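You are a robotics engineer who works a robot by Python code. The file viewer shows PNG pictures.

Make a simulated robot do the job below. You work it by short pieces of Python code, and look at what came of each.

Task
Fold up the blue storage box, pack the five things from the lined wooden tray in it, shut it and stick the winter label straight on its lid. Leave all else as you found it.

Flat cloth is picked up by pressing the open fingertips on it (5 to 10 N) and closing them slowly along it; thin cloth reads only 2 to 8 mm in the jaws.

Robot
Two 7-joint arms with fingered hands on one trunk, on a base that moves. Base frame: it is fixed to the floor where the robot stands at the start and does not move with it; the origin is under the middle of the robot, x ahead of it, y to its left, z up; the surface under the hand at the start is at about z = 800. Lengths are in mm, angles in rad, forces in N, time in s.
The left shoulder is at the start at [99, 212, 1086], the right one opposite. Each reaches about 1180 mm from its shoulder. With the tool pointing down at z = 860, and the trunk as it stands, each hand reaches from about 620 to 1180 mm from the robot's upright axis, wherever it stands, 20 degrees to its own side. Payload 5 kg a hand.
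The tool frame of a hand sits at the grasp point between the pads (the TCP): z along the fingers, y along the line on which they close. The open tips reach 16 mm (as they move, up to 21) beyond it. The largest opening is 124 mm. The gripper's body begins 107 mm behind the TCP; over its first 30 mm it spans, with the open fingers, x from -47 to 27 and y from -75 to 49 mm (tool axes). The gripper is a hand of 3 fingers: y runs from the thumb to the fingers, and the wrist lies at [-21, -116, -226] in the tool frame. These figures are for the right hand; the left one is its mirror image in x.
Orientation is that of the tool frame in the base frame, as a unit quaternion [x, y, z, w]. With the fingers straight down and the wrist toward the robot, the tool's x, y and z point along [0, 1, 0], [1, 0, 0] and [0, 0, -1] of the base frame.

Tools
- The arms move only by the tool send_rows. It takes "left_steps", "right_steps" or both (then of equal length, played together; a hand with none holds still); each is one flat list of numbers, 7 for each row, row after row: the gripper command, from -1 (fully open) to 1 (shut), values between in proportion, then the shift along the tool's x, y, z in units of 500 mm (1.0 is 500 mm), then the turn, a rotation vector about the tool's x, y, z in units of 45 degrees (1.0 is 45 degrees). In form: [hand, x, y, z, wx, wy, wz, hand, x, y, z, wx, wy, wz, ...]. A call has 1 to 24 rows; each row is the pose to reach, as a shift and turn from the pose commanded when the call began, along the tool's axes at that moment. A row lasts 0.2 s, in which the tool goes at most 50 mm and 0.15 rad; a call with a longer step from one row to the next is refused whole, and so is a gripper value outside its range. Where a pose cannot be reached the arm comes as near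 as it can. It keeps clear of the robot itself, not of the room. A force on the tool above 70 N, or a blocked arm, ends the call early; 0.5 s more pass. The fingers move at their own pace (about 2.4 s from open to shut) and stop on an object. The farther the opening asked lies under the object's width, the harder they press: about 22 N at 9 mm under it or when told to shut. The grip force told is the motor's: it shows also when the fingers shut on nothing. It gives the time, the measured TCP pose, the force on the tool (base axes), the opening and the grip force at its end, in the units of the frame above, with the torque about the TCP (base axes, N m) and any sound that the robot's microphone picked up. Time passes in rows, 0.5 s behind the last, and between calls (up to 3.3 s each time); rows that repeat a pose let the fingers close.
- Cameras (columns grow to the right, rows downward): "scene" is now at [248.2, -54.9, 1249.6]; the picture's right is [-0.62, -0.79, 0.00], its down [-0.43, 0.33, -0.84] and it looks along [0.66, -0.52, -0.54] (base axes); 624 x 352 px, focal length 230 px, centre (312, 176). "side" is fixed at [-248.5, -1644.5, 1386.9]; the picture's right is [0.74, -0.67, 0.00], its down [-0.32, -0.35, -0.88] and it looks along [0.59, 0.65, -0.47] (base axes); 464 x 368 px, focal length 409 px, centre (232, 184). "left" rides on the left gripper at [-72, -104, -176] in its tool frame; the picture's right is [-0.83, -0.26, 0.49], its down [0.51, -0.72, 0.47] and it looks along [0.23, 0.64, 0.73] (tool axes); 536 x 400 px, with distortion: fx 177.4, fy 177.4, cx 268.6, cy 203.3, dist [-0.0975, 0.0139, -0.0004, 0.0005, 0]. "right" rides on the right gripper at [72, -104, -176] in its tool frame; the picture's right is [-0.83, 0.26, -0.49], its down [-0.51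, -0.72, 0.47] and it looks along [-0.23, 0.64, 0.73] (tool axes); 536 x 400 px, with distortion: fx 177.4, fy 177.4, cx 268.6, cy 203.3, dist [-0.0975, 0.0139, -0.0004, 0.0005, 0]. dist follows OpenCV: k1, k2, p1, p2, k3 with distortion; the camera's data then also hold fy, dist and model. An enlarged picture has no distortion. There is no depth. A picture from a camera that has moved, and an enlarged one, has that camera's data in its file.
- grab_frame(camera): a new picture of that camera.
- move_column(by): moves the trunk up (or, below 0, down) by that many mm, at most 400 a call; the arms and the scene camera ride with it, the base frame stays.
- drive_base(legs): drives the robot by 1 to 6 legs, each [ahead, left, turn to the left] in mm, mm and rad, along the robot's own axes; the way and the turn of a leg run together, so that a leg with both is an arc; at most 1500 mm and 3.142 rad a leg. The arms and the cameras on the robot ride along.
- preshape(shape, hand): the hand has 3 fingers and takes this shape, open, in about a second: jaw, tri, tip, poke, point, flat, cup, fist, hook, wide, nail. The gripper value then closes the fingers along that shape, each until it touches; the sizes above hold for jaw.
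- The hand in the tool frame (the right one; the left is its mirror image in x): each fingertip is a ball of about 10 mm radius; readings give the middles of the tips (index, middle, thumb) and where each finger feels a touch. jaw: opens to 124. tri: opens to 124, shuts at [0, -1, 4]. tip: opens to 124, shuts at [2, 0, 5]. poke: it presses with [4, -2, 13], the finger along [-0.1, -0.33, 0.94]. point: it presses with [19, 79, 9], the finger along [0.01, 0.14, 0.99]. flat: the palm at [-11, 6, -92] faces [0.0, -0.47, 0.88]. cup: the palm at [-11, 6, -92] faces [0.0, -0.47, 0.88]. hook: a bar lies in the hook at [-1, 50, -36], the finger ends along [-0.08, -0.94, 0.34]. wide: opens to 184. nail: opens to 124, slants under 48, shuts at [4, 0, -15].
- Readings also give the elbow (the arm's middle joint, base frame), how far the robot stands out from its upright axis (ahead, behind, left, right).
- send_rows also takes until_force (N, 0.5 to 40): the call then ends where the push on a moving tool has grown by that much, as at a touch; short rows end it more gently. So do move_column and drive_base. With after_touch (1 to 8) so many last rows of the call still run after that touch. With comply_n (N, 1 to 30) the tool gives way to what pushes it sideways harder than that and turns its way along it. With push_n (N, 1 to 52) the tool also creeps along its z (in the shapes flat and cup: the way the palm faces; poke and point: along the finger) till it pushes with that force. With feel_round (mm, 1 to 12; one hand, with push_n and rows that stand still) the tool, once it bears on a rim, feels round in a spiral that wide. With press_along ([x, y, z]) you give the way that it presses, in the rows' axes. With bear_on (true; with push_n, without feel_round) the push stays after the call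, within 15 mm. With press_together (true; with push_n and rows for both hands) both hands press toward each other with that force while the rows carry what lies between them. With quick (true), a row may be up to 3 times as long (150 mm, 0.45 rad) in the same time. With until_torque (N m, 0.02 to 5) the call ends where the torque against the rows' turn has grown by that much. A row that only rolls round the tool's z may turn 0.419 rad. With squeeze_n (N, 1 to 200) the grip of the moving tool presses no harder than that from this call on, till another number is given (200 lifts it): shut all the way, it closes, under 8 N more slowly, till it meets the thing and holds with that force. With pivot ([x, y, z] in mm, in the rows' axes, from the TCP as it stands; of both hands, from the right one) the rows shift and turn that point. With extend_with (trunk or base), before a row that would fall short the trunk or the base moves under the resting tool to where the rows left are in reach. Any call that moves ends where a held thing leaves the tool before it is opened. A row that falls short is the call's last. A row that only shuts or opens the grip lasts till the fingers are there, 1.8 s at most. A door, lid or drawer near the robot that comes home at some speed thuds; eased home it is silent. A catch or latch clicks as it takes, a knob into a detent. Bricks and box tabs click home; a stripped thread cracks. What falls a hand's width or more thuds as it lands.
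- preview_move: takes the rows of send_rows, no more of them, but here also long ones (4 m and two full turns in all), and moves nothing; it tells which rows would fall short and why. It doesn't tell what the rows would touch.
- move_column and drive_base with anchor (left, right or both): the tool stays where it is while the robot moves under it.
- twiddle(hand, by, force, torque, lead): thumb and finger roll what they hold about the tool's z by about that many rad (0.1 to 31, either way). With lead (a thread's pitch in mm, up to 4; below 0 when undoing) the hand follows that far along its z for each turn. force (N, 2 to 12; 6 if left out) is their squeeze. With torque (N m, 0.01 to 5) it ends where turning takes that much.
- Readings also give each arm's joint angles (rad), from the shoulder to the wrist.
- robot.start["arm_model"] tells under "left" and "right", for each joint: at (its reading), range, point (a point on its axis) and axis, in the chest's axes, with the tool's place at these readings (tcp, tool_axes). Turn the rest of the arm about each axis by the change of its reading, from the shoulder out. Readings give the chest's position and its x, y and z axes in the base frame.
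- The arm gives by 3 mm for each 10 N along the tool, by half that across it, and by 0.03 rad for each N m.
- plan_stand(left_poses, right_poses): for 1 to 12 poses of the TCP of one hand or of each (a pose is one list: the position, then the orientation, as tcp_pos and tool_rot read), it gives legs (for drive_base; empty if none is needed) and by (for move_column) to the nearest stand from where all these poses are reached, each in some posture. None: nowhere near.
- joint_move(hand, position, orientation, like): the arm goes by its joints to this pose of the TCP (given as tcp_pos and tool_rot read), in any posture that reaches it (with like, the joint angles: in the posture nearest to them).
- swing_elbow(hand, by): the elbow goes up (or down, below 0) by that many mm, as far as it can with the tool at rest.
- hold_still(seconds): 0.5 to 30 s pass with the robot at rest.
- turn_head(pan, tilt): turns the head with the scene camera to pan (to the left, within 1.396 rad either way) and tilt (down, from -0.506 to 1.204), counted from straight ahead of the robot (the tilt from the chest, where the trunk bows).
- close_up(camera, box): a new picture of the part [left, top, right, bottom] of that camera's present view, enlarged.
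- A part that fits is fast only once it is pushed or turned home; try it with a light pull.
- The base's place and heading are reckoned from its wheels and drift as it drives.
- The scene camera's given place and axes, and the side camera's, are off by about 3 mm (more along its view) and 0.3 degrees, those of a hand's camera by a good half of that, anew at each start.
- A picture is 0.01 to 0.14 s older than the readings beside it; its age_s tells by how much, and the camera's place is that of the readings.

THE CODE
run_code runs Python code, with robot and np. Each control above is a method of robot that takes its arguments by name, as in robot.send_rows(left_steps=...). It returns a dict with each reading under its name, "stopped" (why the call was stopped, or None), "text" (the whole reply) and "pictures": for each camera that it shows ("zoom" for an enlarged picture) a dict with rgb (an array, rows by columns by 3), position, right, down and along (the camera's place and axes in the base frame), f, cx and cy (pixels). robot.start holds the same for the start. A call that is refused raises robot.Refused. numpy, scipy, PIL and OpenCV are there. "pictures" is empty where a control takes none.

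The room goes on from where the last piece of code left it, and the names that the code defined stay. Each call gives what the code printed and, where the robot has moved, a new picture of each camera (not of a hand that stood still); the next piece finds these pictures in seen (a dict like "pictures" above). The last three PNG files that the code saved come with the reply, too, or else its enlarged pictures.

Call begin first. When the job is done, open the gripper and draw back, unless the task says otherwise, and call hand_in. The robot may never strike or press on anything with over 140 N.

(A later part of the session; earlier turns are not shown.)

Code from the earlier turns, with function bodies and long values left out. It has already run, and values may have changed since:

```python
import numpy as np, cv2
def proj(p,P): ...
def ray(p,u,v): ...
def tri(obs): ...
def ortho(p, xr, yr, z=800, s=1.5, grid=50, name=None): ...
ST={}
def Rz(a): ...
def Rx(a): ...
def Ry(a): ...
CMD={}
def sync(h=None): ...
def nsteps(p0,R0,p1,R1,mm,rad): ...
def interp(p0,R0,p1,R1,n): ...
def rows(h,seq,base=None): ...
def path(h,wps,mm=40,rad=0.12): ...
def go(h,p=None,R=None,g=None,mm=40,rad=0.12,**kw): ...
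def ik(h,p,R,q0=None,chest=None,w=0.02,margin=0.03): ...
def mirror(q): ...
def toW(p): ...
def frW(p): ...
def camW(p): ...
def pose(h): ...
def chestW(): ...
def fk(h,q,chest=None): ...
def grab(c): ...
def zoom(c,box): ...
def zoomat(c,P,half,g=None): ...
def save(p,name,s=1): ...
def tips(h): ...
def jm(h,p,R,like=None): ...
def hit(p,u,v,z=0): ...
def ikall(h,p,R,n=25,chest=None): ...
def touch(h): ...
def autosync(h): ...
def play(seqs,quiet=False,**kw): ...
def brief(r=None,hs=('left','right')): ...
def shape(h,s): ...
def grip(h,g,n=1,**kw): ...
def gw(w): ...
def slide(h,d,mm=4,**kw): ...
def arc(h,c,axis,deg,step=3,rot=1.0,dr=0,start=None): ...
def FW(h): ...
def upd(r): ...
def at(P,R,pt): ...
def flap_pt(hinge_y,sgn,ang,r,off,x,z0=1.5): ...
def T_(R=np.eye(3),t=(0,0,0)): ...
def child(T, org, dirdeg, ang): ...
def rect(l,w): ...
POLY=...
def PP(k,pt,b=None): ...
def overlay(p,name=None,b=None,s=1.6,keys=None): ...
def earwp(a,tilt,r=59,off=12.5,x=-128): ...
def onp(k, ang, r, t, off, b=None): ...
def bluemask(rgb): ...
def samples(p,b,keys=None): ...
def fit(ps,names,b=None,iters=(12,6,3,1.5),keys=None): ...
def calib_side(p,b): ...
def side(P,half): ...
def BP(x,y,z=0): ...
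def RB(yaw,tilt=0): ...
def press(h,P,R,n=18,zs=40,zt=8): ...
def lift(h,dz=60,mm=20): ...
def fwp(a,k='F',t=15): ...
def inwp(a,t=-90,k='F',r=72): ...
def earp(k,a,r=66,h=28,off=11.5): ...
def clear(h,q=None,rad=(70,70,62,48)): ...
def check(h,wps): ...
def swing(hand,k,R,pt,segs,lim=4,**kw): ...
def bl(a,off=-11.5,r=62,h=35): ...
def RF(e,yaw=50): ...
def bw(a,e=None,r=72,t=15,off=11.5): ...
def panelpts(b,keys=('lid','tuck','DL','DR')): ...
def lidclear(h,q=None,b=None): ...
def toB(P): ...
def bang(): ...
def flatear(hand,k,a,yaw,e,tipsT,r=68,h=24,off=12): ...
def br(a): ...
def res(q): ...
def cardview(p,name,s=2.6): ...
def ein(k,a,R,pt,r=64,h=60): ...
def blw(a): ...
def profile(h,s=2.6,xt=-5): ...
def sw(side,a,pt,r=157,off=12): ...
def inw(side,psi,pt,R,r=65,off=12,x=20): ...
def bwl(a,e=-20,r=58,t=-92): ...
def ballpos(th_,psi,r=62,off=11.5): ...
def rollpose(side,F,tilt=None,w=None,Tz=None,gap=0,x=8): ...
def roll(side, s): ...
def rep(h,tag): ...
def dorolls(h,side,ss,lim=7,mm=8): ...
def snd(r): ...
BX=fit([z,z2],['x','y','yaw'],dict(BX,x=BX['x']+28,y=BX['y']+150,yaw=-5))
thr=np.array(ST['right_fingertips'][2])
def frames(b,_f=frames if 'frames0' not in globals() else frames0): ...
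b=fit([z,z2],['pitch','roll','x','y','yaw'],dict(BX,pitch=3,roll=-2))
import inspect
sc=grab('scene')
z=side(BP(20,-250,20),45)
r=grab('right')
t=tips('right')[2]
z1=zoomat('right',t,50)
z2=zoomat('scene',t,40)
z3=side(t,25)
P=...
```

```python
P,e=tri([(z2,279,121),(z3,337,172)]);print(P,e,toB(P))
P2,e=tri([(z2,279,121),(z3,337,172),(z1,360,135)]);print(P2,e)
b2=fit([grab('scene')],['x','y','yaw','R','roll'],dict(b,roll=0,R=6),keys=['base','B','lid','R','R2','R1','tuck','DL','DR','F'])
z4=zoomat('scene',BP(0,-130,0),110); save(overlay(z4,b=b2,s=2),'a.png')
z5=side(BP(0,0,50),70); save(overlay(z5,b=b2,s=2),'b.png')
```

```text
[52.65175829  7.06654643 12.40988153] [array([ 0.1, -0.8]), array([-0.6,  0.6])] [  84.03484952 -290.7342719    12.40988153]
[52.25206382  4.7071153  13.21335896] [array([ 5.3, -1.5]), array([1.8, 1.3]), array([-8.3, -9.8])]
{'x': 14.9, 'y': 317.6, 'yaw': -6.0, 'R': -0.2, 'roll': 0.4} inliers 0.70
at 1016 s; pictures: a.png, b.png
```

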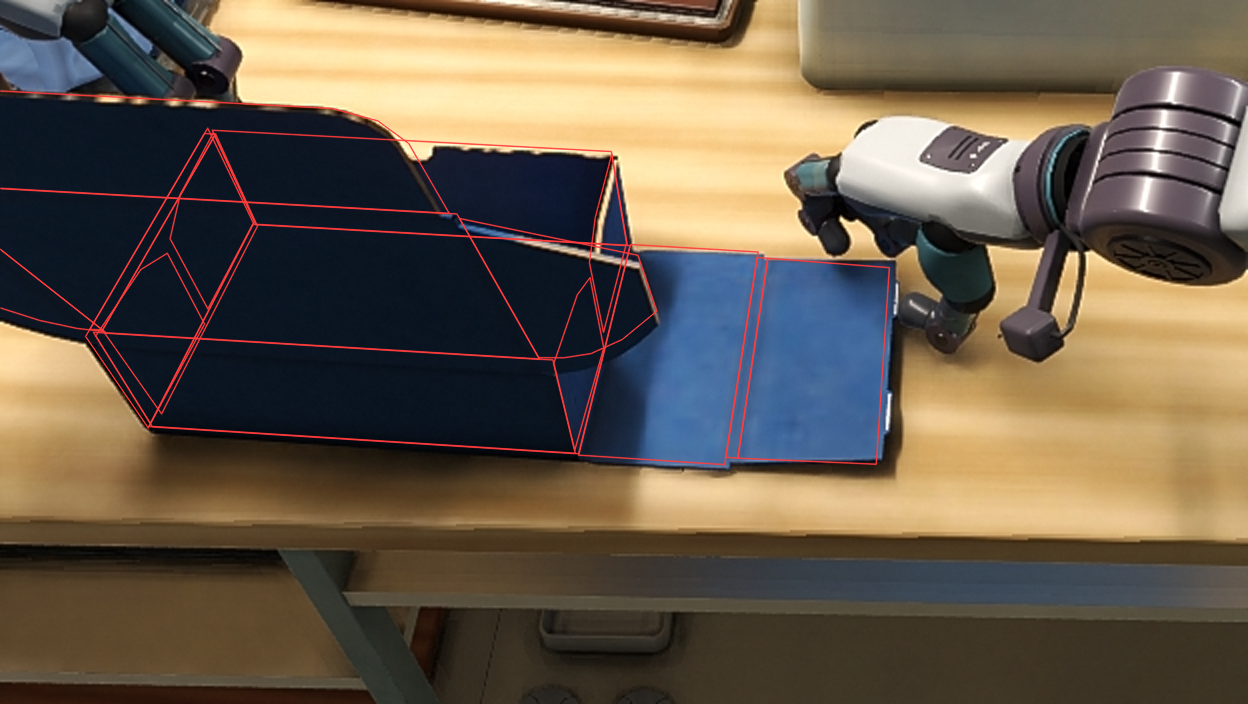

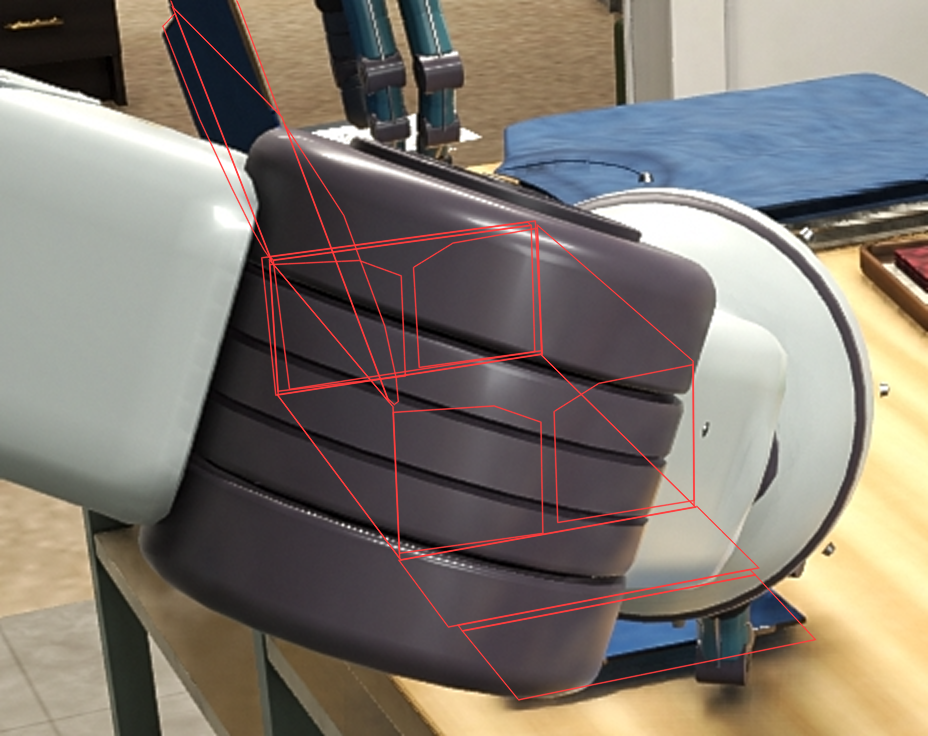

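```python
BX.update(x=13,y=314.5,yaw=-7)
Rr=RB(55,-15)
go('right',at(BP(57,-325,21),Rr,thr),Rr,mm=10)
rep('right','R')
Rl=RB(-90)
print(check('left',[(BP(-5,122,120),Rl),(BP(-5,122,58),Rl)]))
go('left',BP(-5,122,120),Rl,gw(50),mm=20,quiet=True)
r=go('left',BP(-5,122,58),Rl,gw(50),mm=8,until_force=4)
rep('left','L')
l=grab('left');save(overlay(l,s=1.8),'a.png')
```

```text
R [57.4 11.2 11.4] F [-0.1  0.5  0. ] w 45.0 gf 0.2 touch None
R F [-0.1  0.5  0. ] w 45.0 tips [[95.0, -271.0, 35.0], [81.0, -318.0, 65.0], [58.0, -323.0, 18.0]] touch []
check left err 0 {'stand': 824, 'bin': 444, 'table': 205, 'disp': 140} [ 1.61  1.02 -1.42  1.31  2.09 -1.28 -1.54]
{'stand': 824, 'bin': 444, 'table': 205, 'disp': 140}
L [ 22.4 434.8  56. ] F [ 0.6  0.8 -0.2] w 49.8 gf 0.1 touch None
L F [ 0.6  0.8 -0.2] w 49.8 tips [[-14.0, 86.0, 51.0], [9.0, 86.0, 51.0], [-6.0, 157.0, 51.0]] touch []
at 1021 s; pictures: scene, right, left, side, a.png
```

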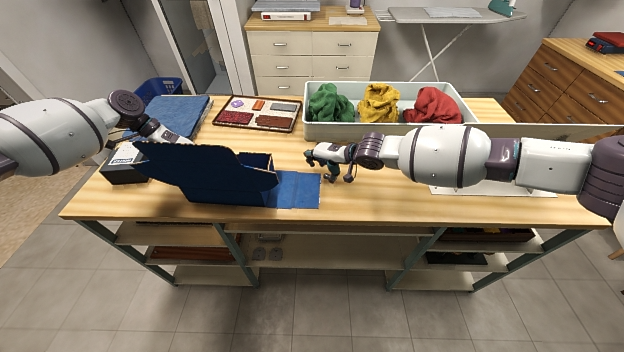

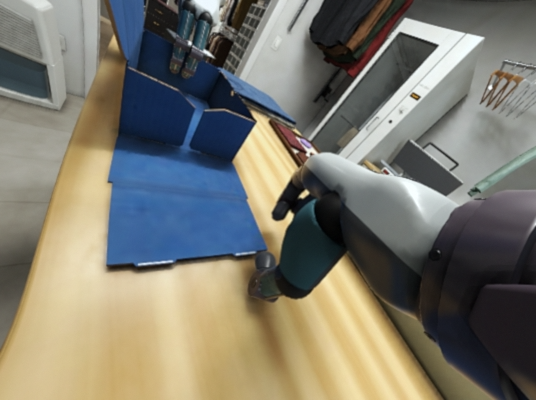

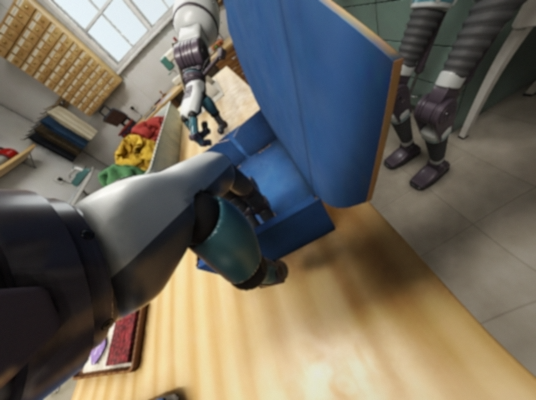

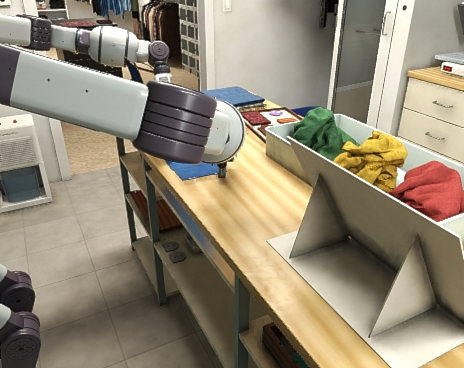

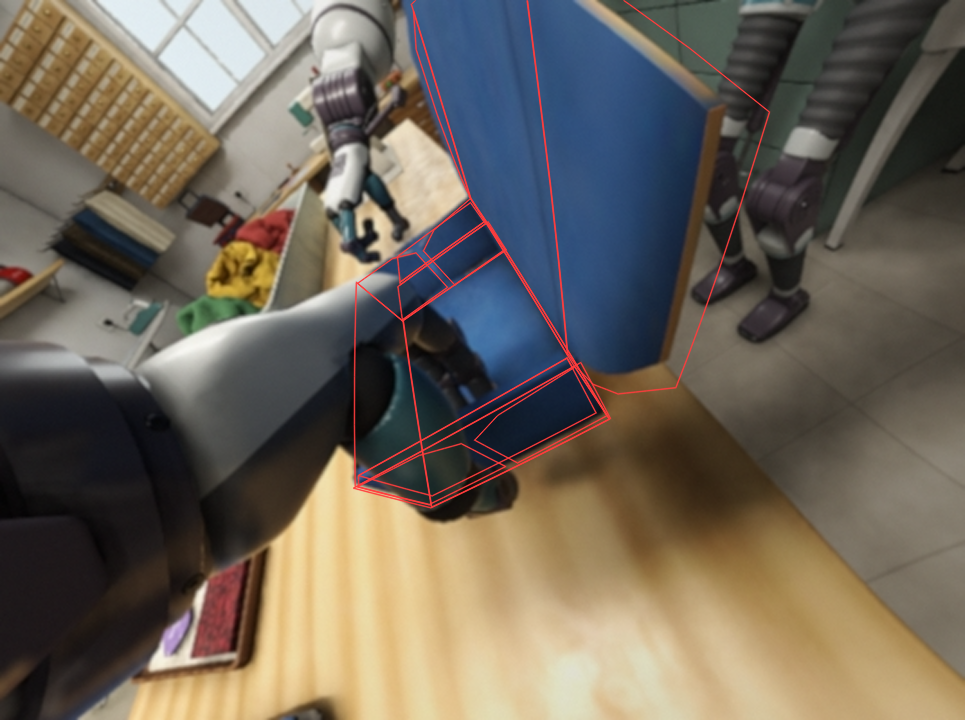

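```python
grip('left',1.0,2)
rep('left','L')
S0=CMD['left']
ax=Rz(BX['yaw'])@np.array([-1,0,0.])
seq=arc('left',BP(0,129,0),ax,8,step=1.5)
r=play({'left':seq+[seq[-1]]*2})
rep('left','L')
z2=zoomat('scene',BP(40,-280,30),45); z3=side(BP(40,-280,30),30)
save(z2['rgb'],'a.png');save(z3['rgb'],'b.png')
```

```text
L [ 22.3 434.8  56.4] F [-0.1  0.4 -0.4] w 4.9 gf 21.4 touch [[13.7, 431.9, 51.5], [38.1, 429.1, 52.3], [23.0, 439.7, 53.4]]
L F [ 0.2 -0.2  0.1] w 4.9 tips [[-14.0, 109.0, 52.0], [11.0, 109.0, 52.0], [-5.0, 133.0, 54.0]] touch [[-14.0, 117.0, 51.0], [11.0, 117.0, 52.0], [-5.0, 125.0, 53.0]]
L [ 22.1 442.6  57.7] F [-0.   1.2  0. ] w 5.0 gf 21.4 touch [[13.4, 437.6, 54.9], [36.4, 435.5, 54.3], [22.3, 446.8, 52.3]]
L F [-0.1 -0.2 -0.2] w 5.0 tips [[-15.0, 116.0, 54.0], [8.0, 115.0, 55.0], [-6.0, 139.0, 53.0]] touch [[-15.0, 122.0, 55.0], [8.0, 123.0, 54.0], [-7.0, 132.0, 52.0]]
at 1025 s; pictures: scene, left, side, a.png, b.png
```

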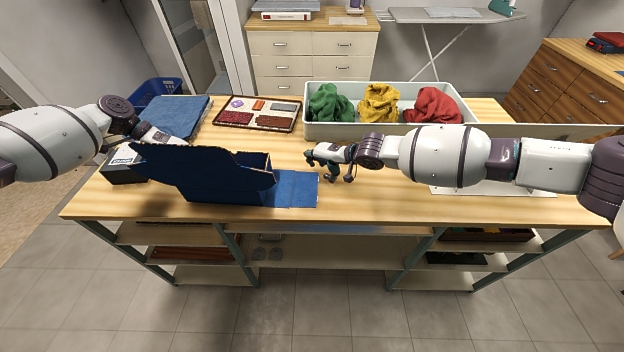

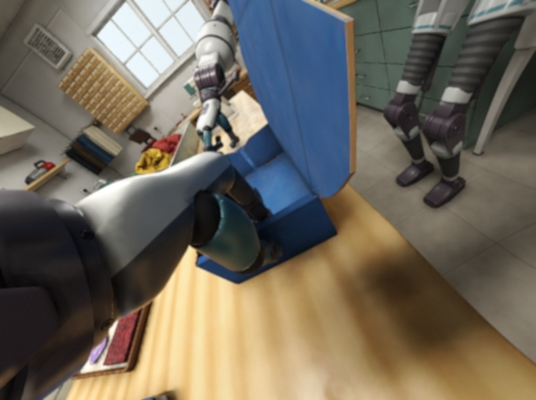

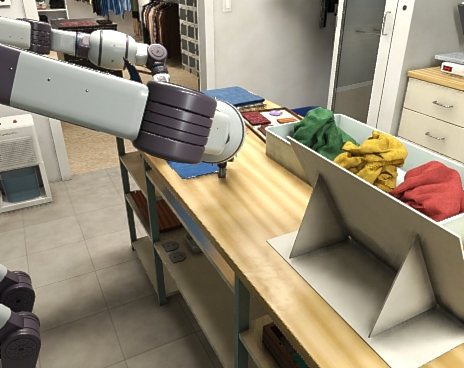

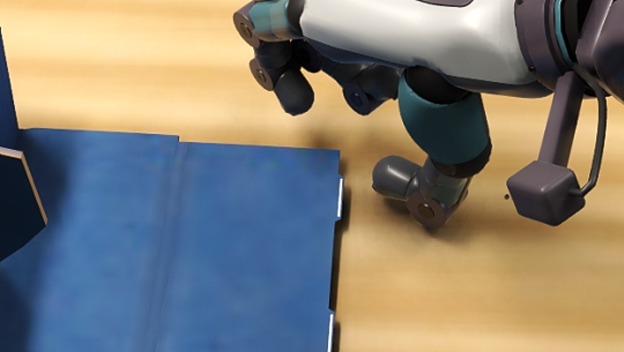

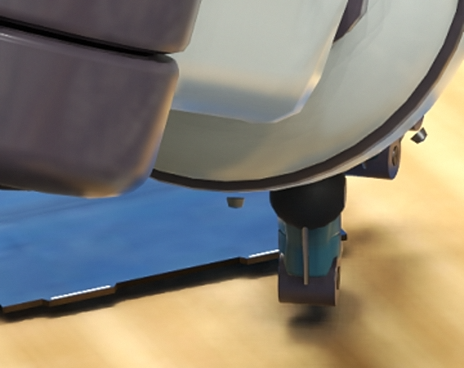

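```python
Rl=RB(-90)
p=CMD['left'][0].copy()
go('left',[p[0],p[1],57],Rl,mm=3,rad=0.05,quiet=True)
r=play({'left':[CMD['left']]*8},push_n=18)
rep('left','L');sync('left')
pb=toB(CMD['left'][0]);print(pb)
seq=arc('left',BP(0,pb[1]+7,0),ax,9,step=1.5)
r=play({'left':seq+[seq[-1]]*2},push_n=18,bear_on=True)
rep('left','L')
z2=zoomat('scene',BP(40,-280,30),45); z3=side(BP(40,-280,30),30)
save(z2['rgb'],'a.png');save(z3['rgb'],'b.png')
```

```text
L [ 22.1 442.3  55.4] F [-0.2 -1.  17.3] w 5.2 gf 22.2 touch [[14.1, 438.7, 50.5], [36.5, 436.7, 52.8], [22.0, 448.2, 51.8]]
L F [-0.2  0.1 14.8] w 5.2 tips [[-15.0, 116.0, 50.0], [7.0, 116.0, 52.0], [-7.0, 141.0, 52.0]] touch [[-14.0, 123.0, 50.0], [8.0, 124.0, 53.0], [-7.0, 134.0, 52.0]]
[ -6.57295173 127.9308332   55.4       ]
L [ 21.8 449.7  56.1] F [-0.4 -3.4 19.4] w 5.5 gf 22.3 touch [[13.1, 444.6, 51.6], [36.3, 442.4, 52.6], [22.4, 453.7, 52.9]]
L F [-0.9 -3.4 18.6] w 5.5 tips [[-16.0, 123.0, 53.0], [7.0, 123.0, 54.0], [-8.0, 146.0, 51.0]] touch [[-16.0, 129.0, 52.0], [8.0, 130.0, 53.0], [-8.0, 139.0, 53.0]]
at 1030 s; pictures: scene, left, side, a.png, b.png
```

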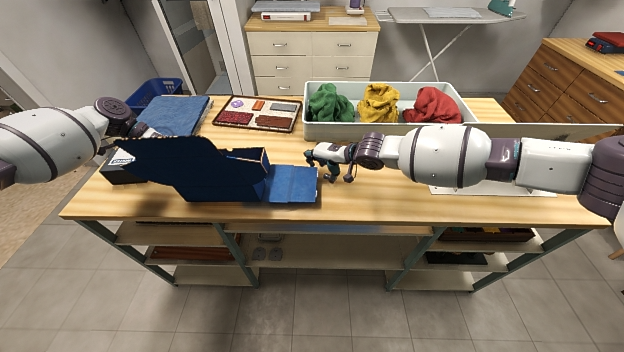

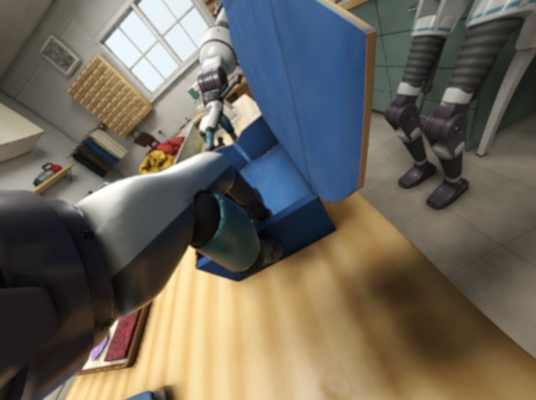

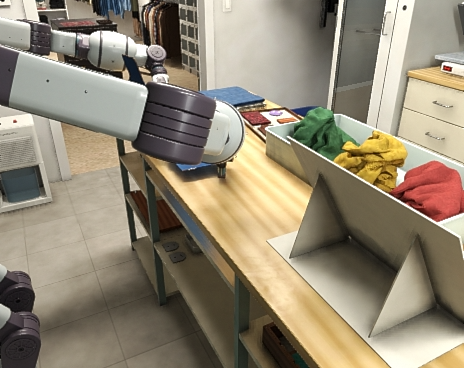

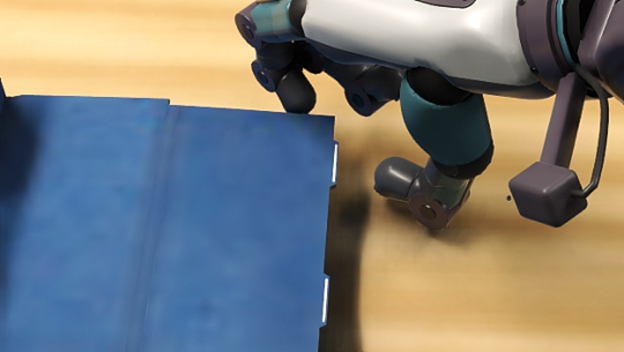

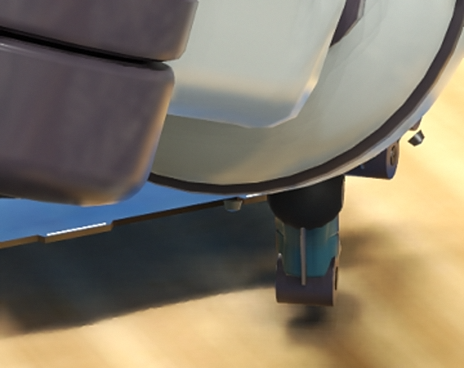

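```python
for o in ([(z2,324,321),(z3,47,235)],[(z2,328,277),(z3,108,226)]):
    P,e=tri(o);print(P.round(1),toB(P).round(1),e)
c=hit(z2,334,116,P[2]);print('corner',c,toB(c))
rep('right','R')
```

```text
[-73.7  29.9  33.4] [ -51.4 -293.    33.4] [array([ 0.2, -1. ]), array([-0.7,  0.6])]
[-47.8  26.8  32.5] [ -25.3 -292.9   32.5] [array([ 0.1, -0.3]), array([-0., -0.])]
corner [57.53474605 18.72554406 32.52580961] [  80.24862955 -288.14237773   32.52580961]
R F [0.7 0.2 0.4] w 44.6 tips [[93.0, -273.0, 37.0], [80.0, -321.0, 68.0], [57.0, -326.0, 21.0]] touch [[84.0, -275.0, 34.0], None, None]
at 1030 s; pictures: none, as the robot has not moved
```

```python
go('right',at(BP(62,-325,19),Rr,thr),Rr,mm=4,quiet=True);rep('right','R')
sync('left');seq=arc('left',BP(0,pb[1]+7,0),ax,3,step=1.5)
r=play({'left':seq+[seq[-1]]*2},push_n=18,bear_on=True)
z2=zoomat('scene',BP(40,-280,30),45); z3=side(BP(40,-280,30),30)
save(z2['rgb'],'a.png');save(z3['rgb'],'b.png')
```

```text
R F [ 0.6  0.3 -0.5] w 44.2 tips [[98.0, -274.0, 36.0], [85.0, -320.0, 67.0], [62.0, -326.0, 20.0]] touch []
L [ 22.7 452.   55.3] F [-1.2 -1.1 17. ] w 5.5 gf 22.3 touch [[14.1, 447.1, 51.8], [36.9, 444.3, 52.3], [22.6, 456.0, 51.2]]
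at 1033 s; pictures: scene, right, left, side, a.png, b.png
```

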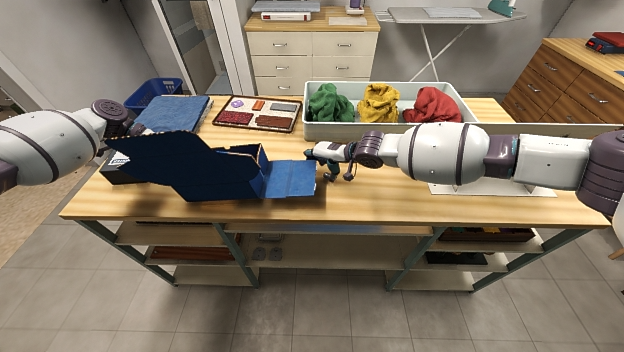

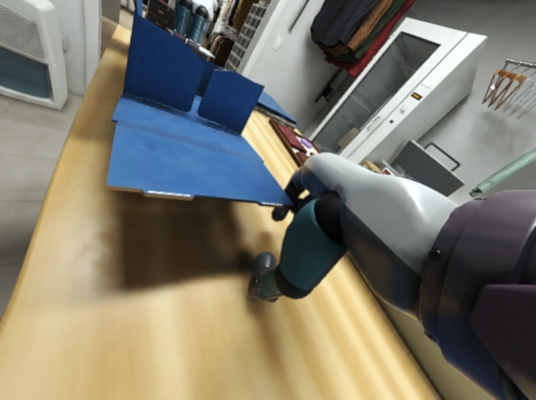

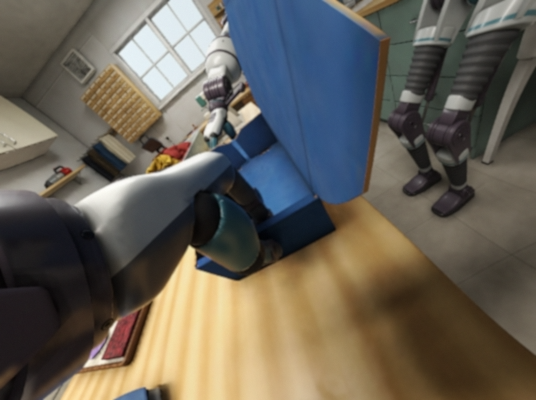

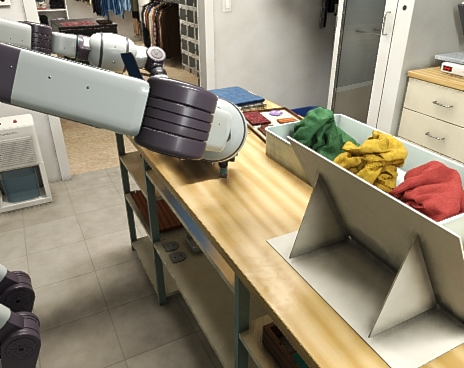

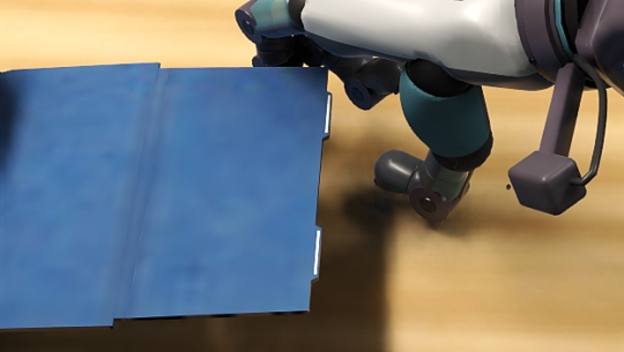

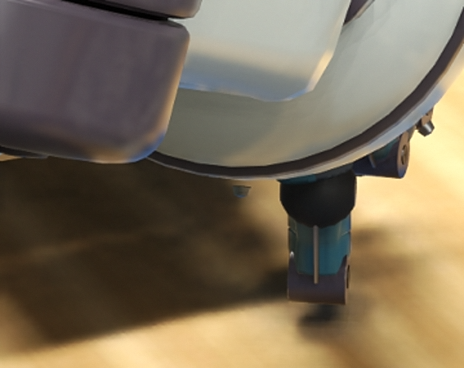

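```python
go('right',at(BP(62,-283,20),Rr,thr),Rr,mm=6,until_force=2.5);rep('right','R')
sync('left');seq=arc('left',BP(0,pb[1]+7,0),ax,-5,step=1.5)
r=play({'left':seq+[seq[-1]]*2},push_n=15,bear_on=True)
rep('right','R')
z2=zoomat('scene',BP(40,-280,30),45); z3=side(BP(40,-280,30),30)
save(z2['rgb'],'a.png');save(z3['rgb'],'b.png')
```

```text
STOPPED: stopped in row 8 (right hand): the force on the tool changed by as much as was asked; the commanded pose now lies on the row's line, as far along as the tool got
R [67.1 51.6 11.3] F [-0.1 -1.5  0.3] w 44.2 gf 0.0 touch [None, [63.1, 31.0, 74.1], [19.4, 23.3, 79.0]]
R F [-0.1 -1.5  0.3] w 44.2 tips [[99.0, -231.0, 35.0], [86.0, -277.0, 65.0], [63.0, -282.0, 18.0]] touch [None, [84.0, -275.0, 74.0], [42.0, -288.0, 79.0]]
L [ 23.3 449.1  57.1] F [-1.1  0.4 13.6] w 5.5 gf 22.2 touch [[14.9, 444.3, 53.3], [37.3, 442.7, 54.0], [24.0, 452.8, 53.6]]
R F [ 0.2 -0.2 -0.4] w 44.8 tips [[99.0, -230.0, 34.0], [86.0, -277.0, 65.0], [63.0, -282.0, 18.0]] touch [None, [85.0, -275.0, 72.0], [42.0, -288.0, 79.0]]
at 1037 s; pictures: scene, right, left, side, a.png, b.png
```

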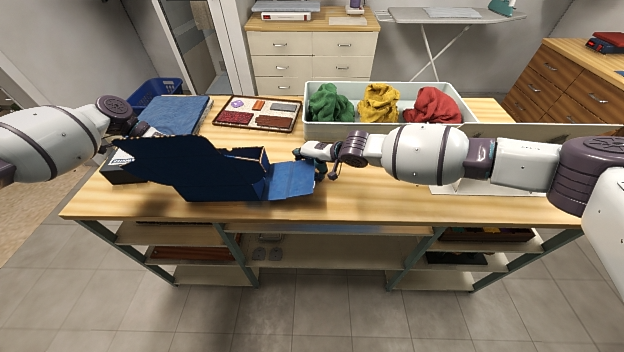

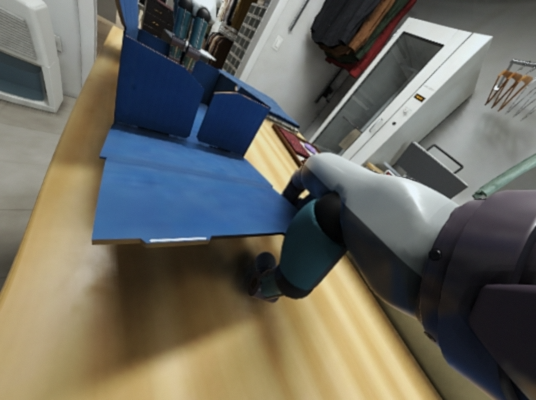

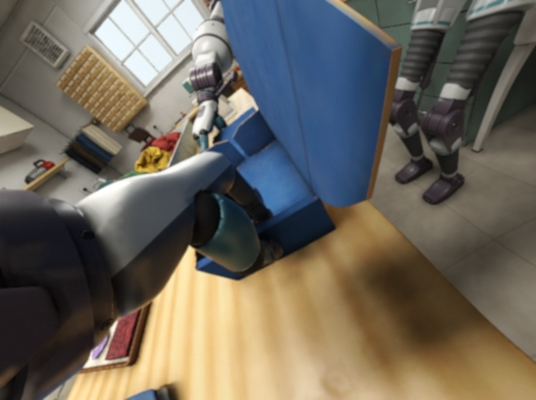

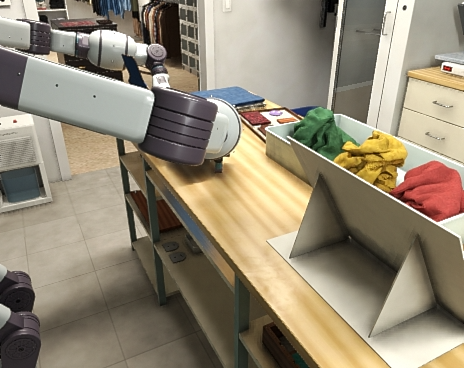

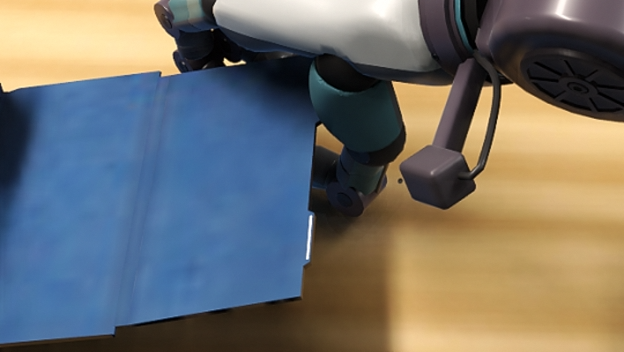

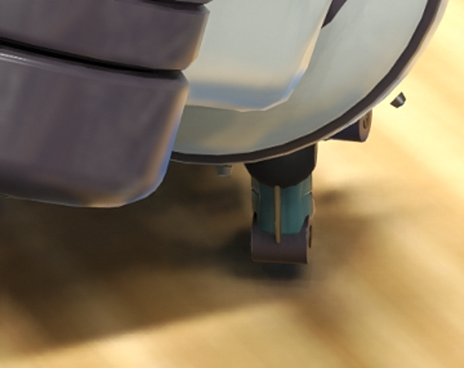

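```python
go('right',at(BP(67,-284,20),Rr,thr),Rr,mm=3,quiet=True);rep('right','R')
sync('left');seq=arc('left',BP(0,pb[1]+7,0),ax,-7,step=1.5)
r=play({'left':seq+[seq[-1]]*2},push_n=15,bear_on=True)
rep('right','R');rep('left','L')
z2=zoomat('scene',BP(40,-280,30),45); z3=side(BP(40,-280,30),30)
save(z2['rgb'],'a.png');save(z3['rgb'],'b.png')
```

```text
R F [ 0.4 -0.  -1. ] w 45.2 tips [[104.0, -234.0, 37.0], [91.0, -280.0, 67.0], [68.0, -285.0, 21.0]] touch [None, [85.0, -279.0, 73.0], None]
L [ 22.7 442.3  56.3] F [-0.4  0.6 13.6] w 7.0 gf 21.7 touch [[13.0, 439.7, 51.9], [37.5, 436.1, 51.9], [23.8, 448.9, 53.1]]
R F [ 0.2 -0.4 -0.2] w 45.2 tips [[104.0, -234.0, 37.0], [91.0, -280.0, 67.0], [67.0, -285.0, 21.0]] touch [None, [81.0, -283.0, 67.0], None]
L F [ 0.3  0.4 13.3] w 7.0 tips [[-15.0, 118.0, 53.0], [9.0, 117.0, 53.0], [-5.0, 142.0, 53.0]] touch [[-15.0, 124.0, 52.0], [9.0, 124.0, 52.0], [-6.0, 135.0, 53.0]]
at 1039 s; pictures: scene, right, left, side, a.png, b.png
```

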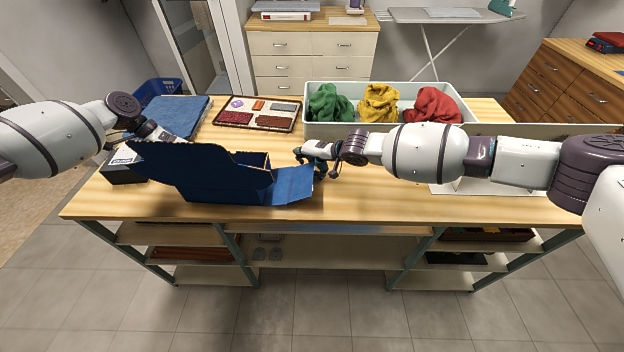

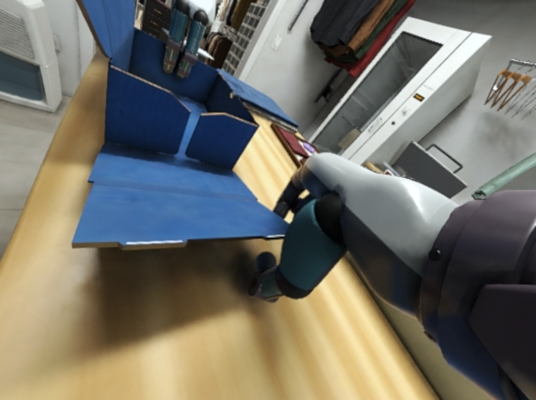

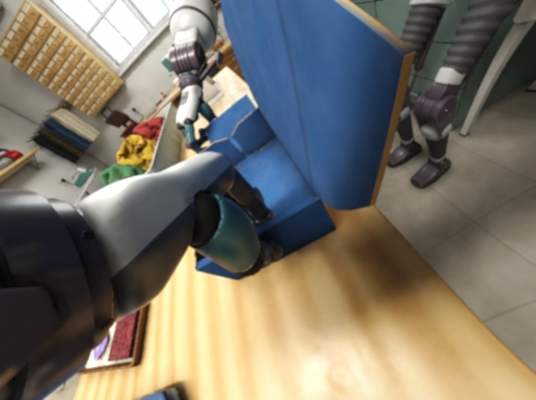

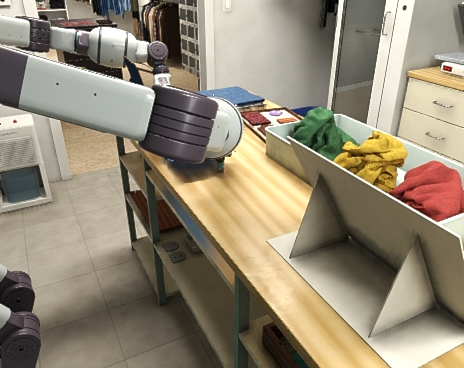

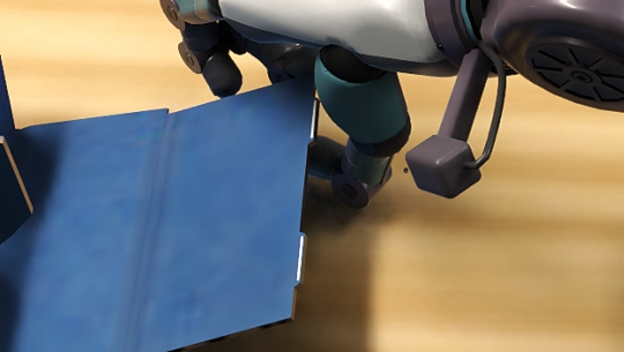

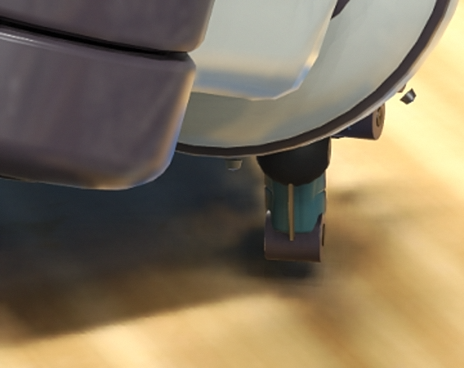

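```python
p0=BP(0,6.5);BX.update(x=p0[0],y=p0[1])
zz=zoomat('scene',BP(0,-60,40),130)
b=fit([zz],['x','y','yaw','R','R1'],dict(BX,R=20),keys=['base','B','R','R2','R1','F'])
save(overlay(zz,b=b,s=2),'a.png')
slide('right',Rz(BX['yaw'])@np.array([5,6,3.]),mm=2,quiet=True);rep('right','R')
z2=zoomat('scene',BP(40,-280,30),45);save(z2['rgb'],'b.png')
```

```text
{'x': 13.8, 'y': 325.0, 'yaw': -5.8, 'R': 12.7, 'R1': 13.6} inliers 0.89
R F [-1.3 -1.7 -0.8] w 44.2 tips [[109.0, -234.0, 39.0], [96.0, -279.0, 70.0], [71.0, -286.0, 23.0]] touch [None, None, [59.0, -300.0, 37.0]]
at 1040 s; pictures: scene, right, side, a.png, b.png
```

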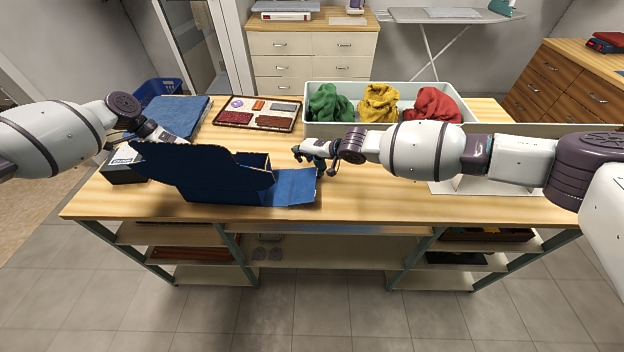

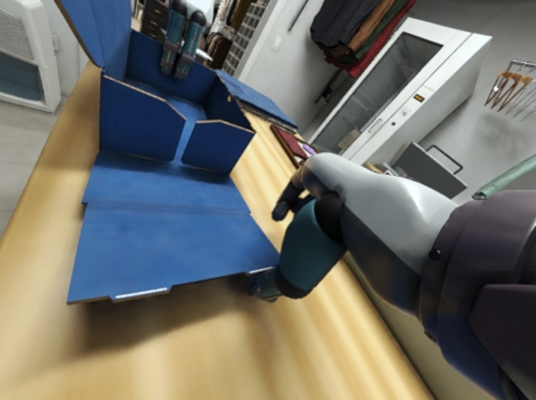

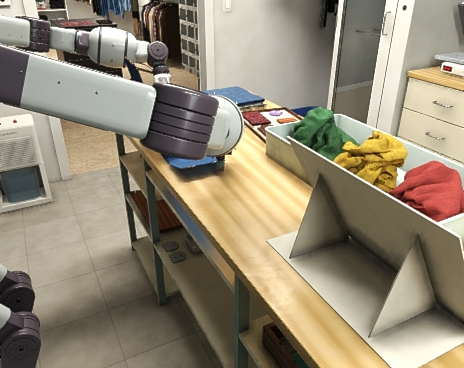

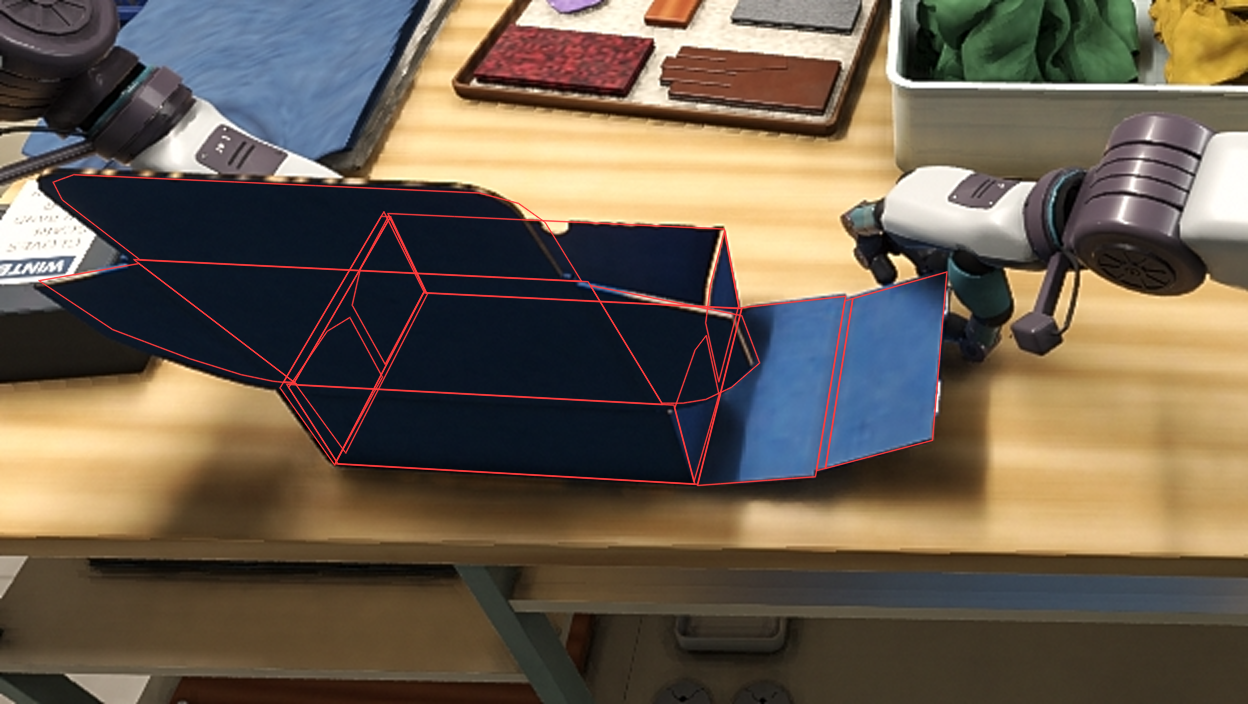

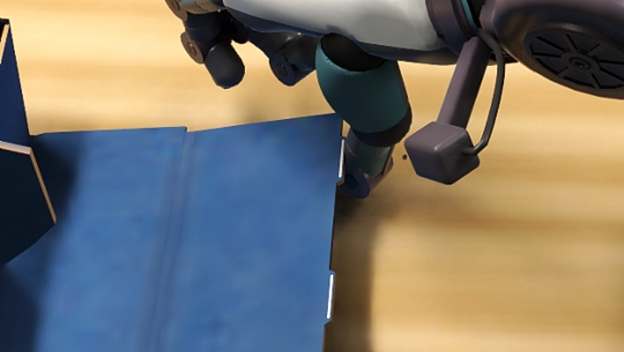

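```python
BX.update(x=13.8,y=324,yaw=-6.0)
sync('left');slide('left',[0,0,3],mm=3,quiet=True)
grip('left',gw(45),2,quiet=True);sync('left')
slide('left',[0,0,62],mm=15,quiet=True)
Rh=RB(-100,-1)
go('left',BP(10,52,120),Rh,gw(62),mm=20,quiet=True)
print(lidclear('left'))
r=press('left',BP(10,52),Rh,n=24,zs=60)
rep('left','L');rep('right','R');print(lidclear('left'))
zz=zoomat('scene',BP(0,-60,40),130)
b=fit([zz],['x','y','yaw','R','R1'],dict(BX,R=8,R1=5),keys=['base','B','R','R2','R1','F'])
save(overlay(zz,b=b,s=2),'a.png')
```

```text
{'upper': 221, 'fore': 44, 'wrist': 155, 'palm': 94, 'cam': 82}
L [ 31.1 375.1  18.5] F [ 0.4 -0.2 24.7] w 62.2 gf 0.1 touch [[5.4, 337.5, 2.2], [31.7, 334.1, 2.1], [39.6, 422.8, 2.7]]
L F [ 0.2 -0.4 19.7] w 62.2 tips [[-4.0, 15.0, 14.0], [20.0, 10.0, 13.0], [19.0, 94.0, 14.0]] touch [[-10.0, 13.0, 2.0], [17.0, 12.0, 2.0], [15.0, 101.0, 3.0]]
R F [ 0.3  0.1 -0.4] w 45.9 tips [[105.0, -238.0, 39.0], [91.0, -284.0, 70.0], [67.0, -291.0, 23.0]] touch [None, None, [67.0, -287.0, 33.0]]
{'upper': 199, 'fore': 0, 'wrist': 120, 'palm': 66, 'cam': 34}
{'x': 14.4, 'y': 330.7, 'yaw': -5.8, 'R': 6.0, 'R1': 7.7} inliers 0.85
at 1052 s; pictures: scene, left, side, a.png
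```

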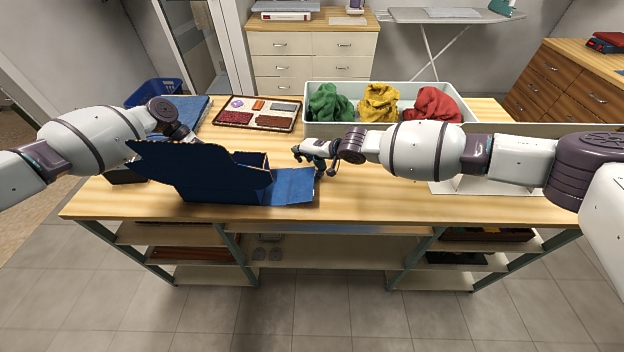

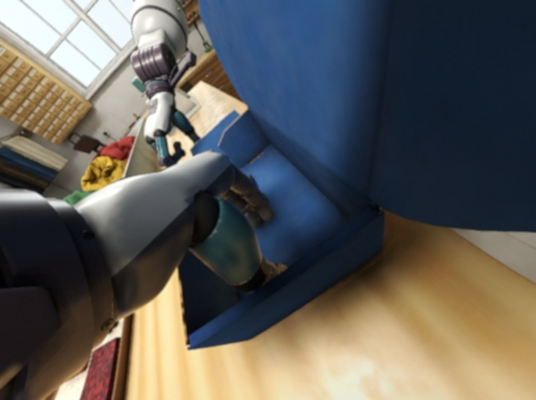

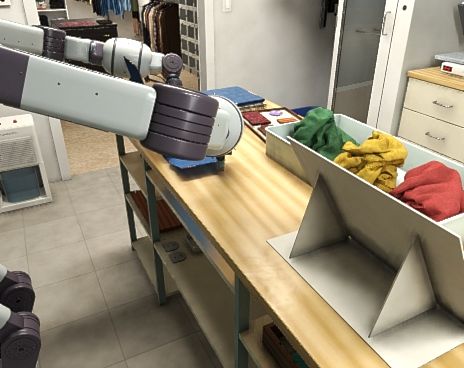

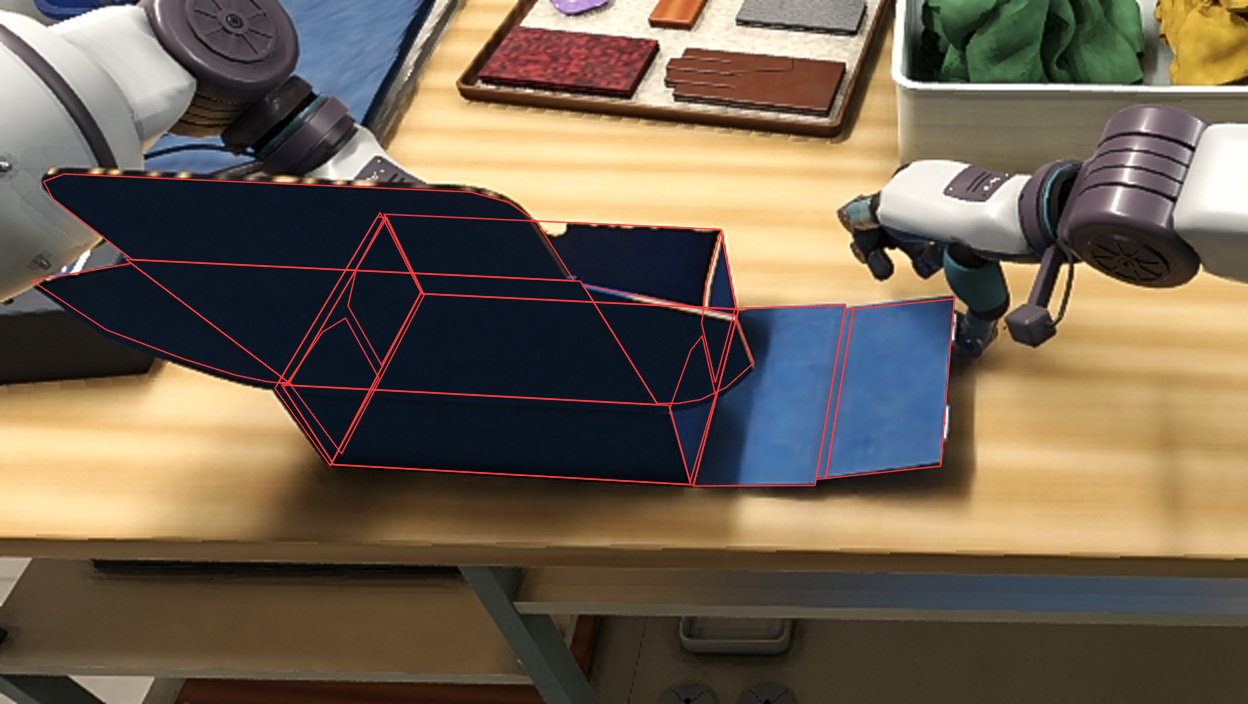

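```python
BX.update(x=14.4,y=330.5,yaw=-5.8)
def chk(h,wps,bb=None):
    q=np.array(ST[h+'_joint angles']);prev=CMD[h]
    for w in wps:
        for s in interp(prev[0],prev[1],np.array(w[0],float),w[1],max(1,nsteps(prev[0],prev[1],np.array(w[0],float),w[1],60,0.2))):
            q,ep,er=ik(h,s[0],s[1],q)
        prev=(np.array(w[0],float),w[1])
        print(np.round(w[0]),'err %.0f'%(ep+300*er),clear(h,q),lidclear(h,q,bb),q.round(2))
Ri=RB(90,-15)
chk('right',[sw('R',a,thr) for a in (13,20,35,50,70,84)]+[inw('R',p_,thr,Ri) for p_ in (0,25,52)])
```

```text
[74. 69. 18.] err 0 {'stand': 79, 'bin': 177, 'table': 132, 'disp': 595} {'upper': 506, 'fore': 174, 'wrist': 198, 'palm': 160, 'cam': 127} [ 1.75  0.6  -1.82  1.58  1.05 -0.31  0.37]
[59. 76. 37.] err 0 {'stand': 85, 'bin': 186, 'table': 151, 'disp': 601} {'upper': 512, 'fore': 173, 'wrist': 197, 'palm': 144, 'cam': 128} [ 1.81  0.6  -1.88  1.62  1.14 -0.29  0.3 ]
[35. 99. 74.] err 0 {'stand': 94, 'bin': 180, 'table': 189, 'disp': 619} {'upper': 512, 'fore': 179, 'wrist': 203, 'palm': 119, 'cam': 142} [ 1.86  0.59 -1.86  1.61  1.89 -0.35 -0.54]
[ 17. 128. 107.] err 0 {'stand': 97, 'bin': 171, 'table': 221, 'disp': 615} {'upper': 492, 'fore': 181, 'wrist': 205, 'palm': 103, 'cam': 148} [ 1.78  0.55 -1.67  1.54  2.08 -0.63 -0.89]
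[ 22. 173. 138.] err 0 {'stand': 122, 'bin': 184, 'table': 252, 'disp': 583} {'upper': 471, 'fore': 165, 'wrist': 189, 'palm': 108, 'cam': 121} [ 1.84  0.48 -1.68  1.52  2.06 -0.62 -0.8 ]
[ 25. 210. 149.] err 0 {'stand': 138, 'bin': 189, 'table': 264, 'disp': 554} {'upper': 449, 'fore': 152, 'wrist': 176, 'palm': 111, 'cam': 102} [ 1.86  0.41 -1.69  1.49  2.05 -0.61 -0.75]
[ 27. 226. 151.] err 0 {'stand': 144, 'bin': 189, 'table': 266, 'disp': 541} {'upper': 438, 'fore': 147, 'wrist': 171, 'palm': 111, 'cam': 95} [ 1.87  0.38 -1.7   1.47  2.05 -0.6  -0.74]
[ 30. 256. 150.] err 0 {'stand': 153, 'bin': 186, 'table': 265, 'disp': 513} {'upper': 414, 'fore': 137, 'wrist': 161, 'palm': 111, 'cam': 83} [ 1.87  0.32 -1.7   1.43  2.04 -0.59 -0.72]
[ 33. 284. 135.] err 0 {'stand': 158, 'bin': 177, 'table': 250, 'disp': 481} {'upper': 385, 'fore': 121, 'wrist': 147, 'palm': 107, 'cam': 67} [ 1.85  0.26 -1.71  1.37  2.03 -0.58 -0.72]
at 1052 s; pictures: none, as the robot has not moved
```

```python
for a in (13,18,26,35,43,50):
    w=sw('R',a,thr)
    r=play({'right':path('right',[w],mm=6,rad=0.06)+[w]},quiet=True);rep('right',a)
    if r['stopped'] or np.linalg.norm(FW('right'))>5: print(r['stopped']);break
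rep('left','L')
```

```text
13 F [-0.5 -5.1  0.1] w 44.8 tips [[98.0, -233.0, 43.0], [87.0, -279.0, 74.0], [64.0, -287.0, 26.0]] touch [None, None, [51.0, -302.0, 42.0]]
None
L F [-1.7  0.8 23.8] w 62.1 tips [[-3.0, 7.0, 13.0], [20.0, 5.0, 14.0], [19.0, 88.0, 16.0]] touch [[-9.0, 6.0, 2.0], [16.0, 6.0, 3.0], [15.0, 95.0, 3.0]]
at 1054 s; pictures: scene, right, side
```

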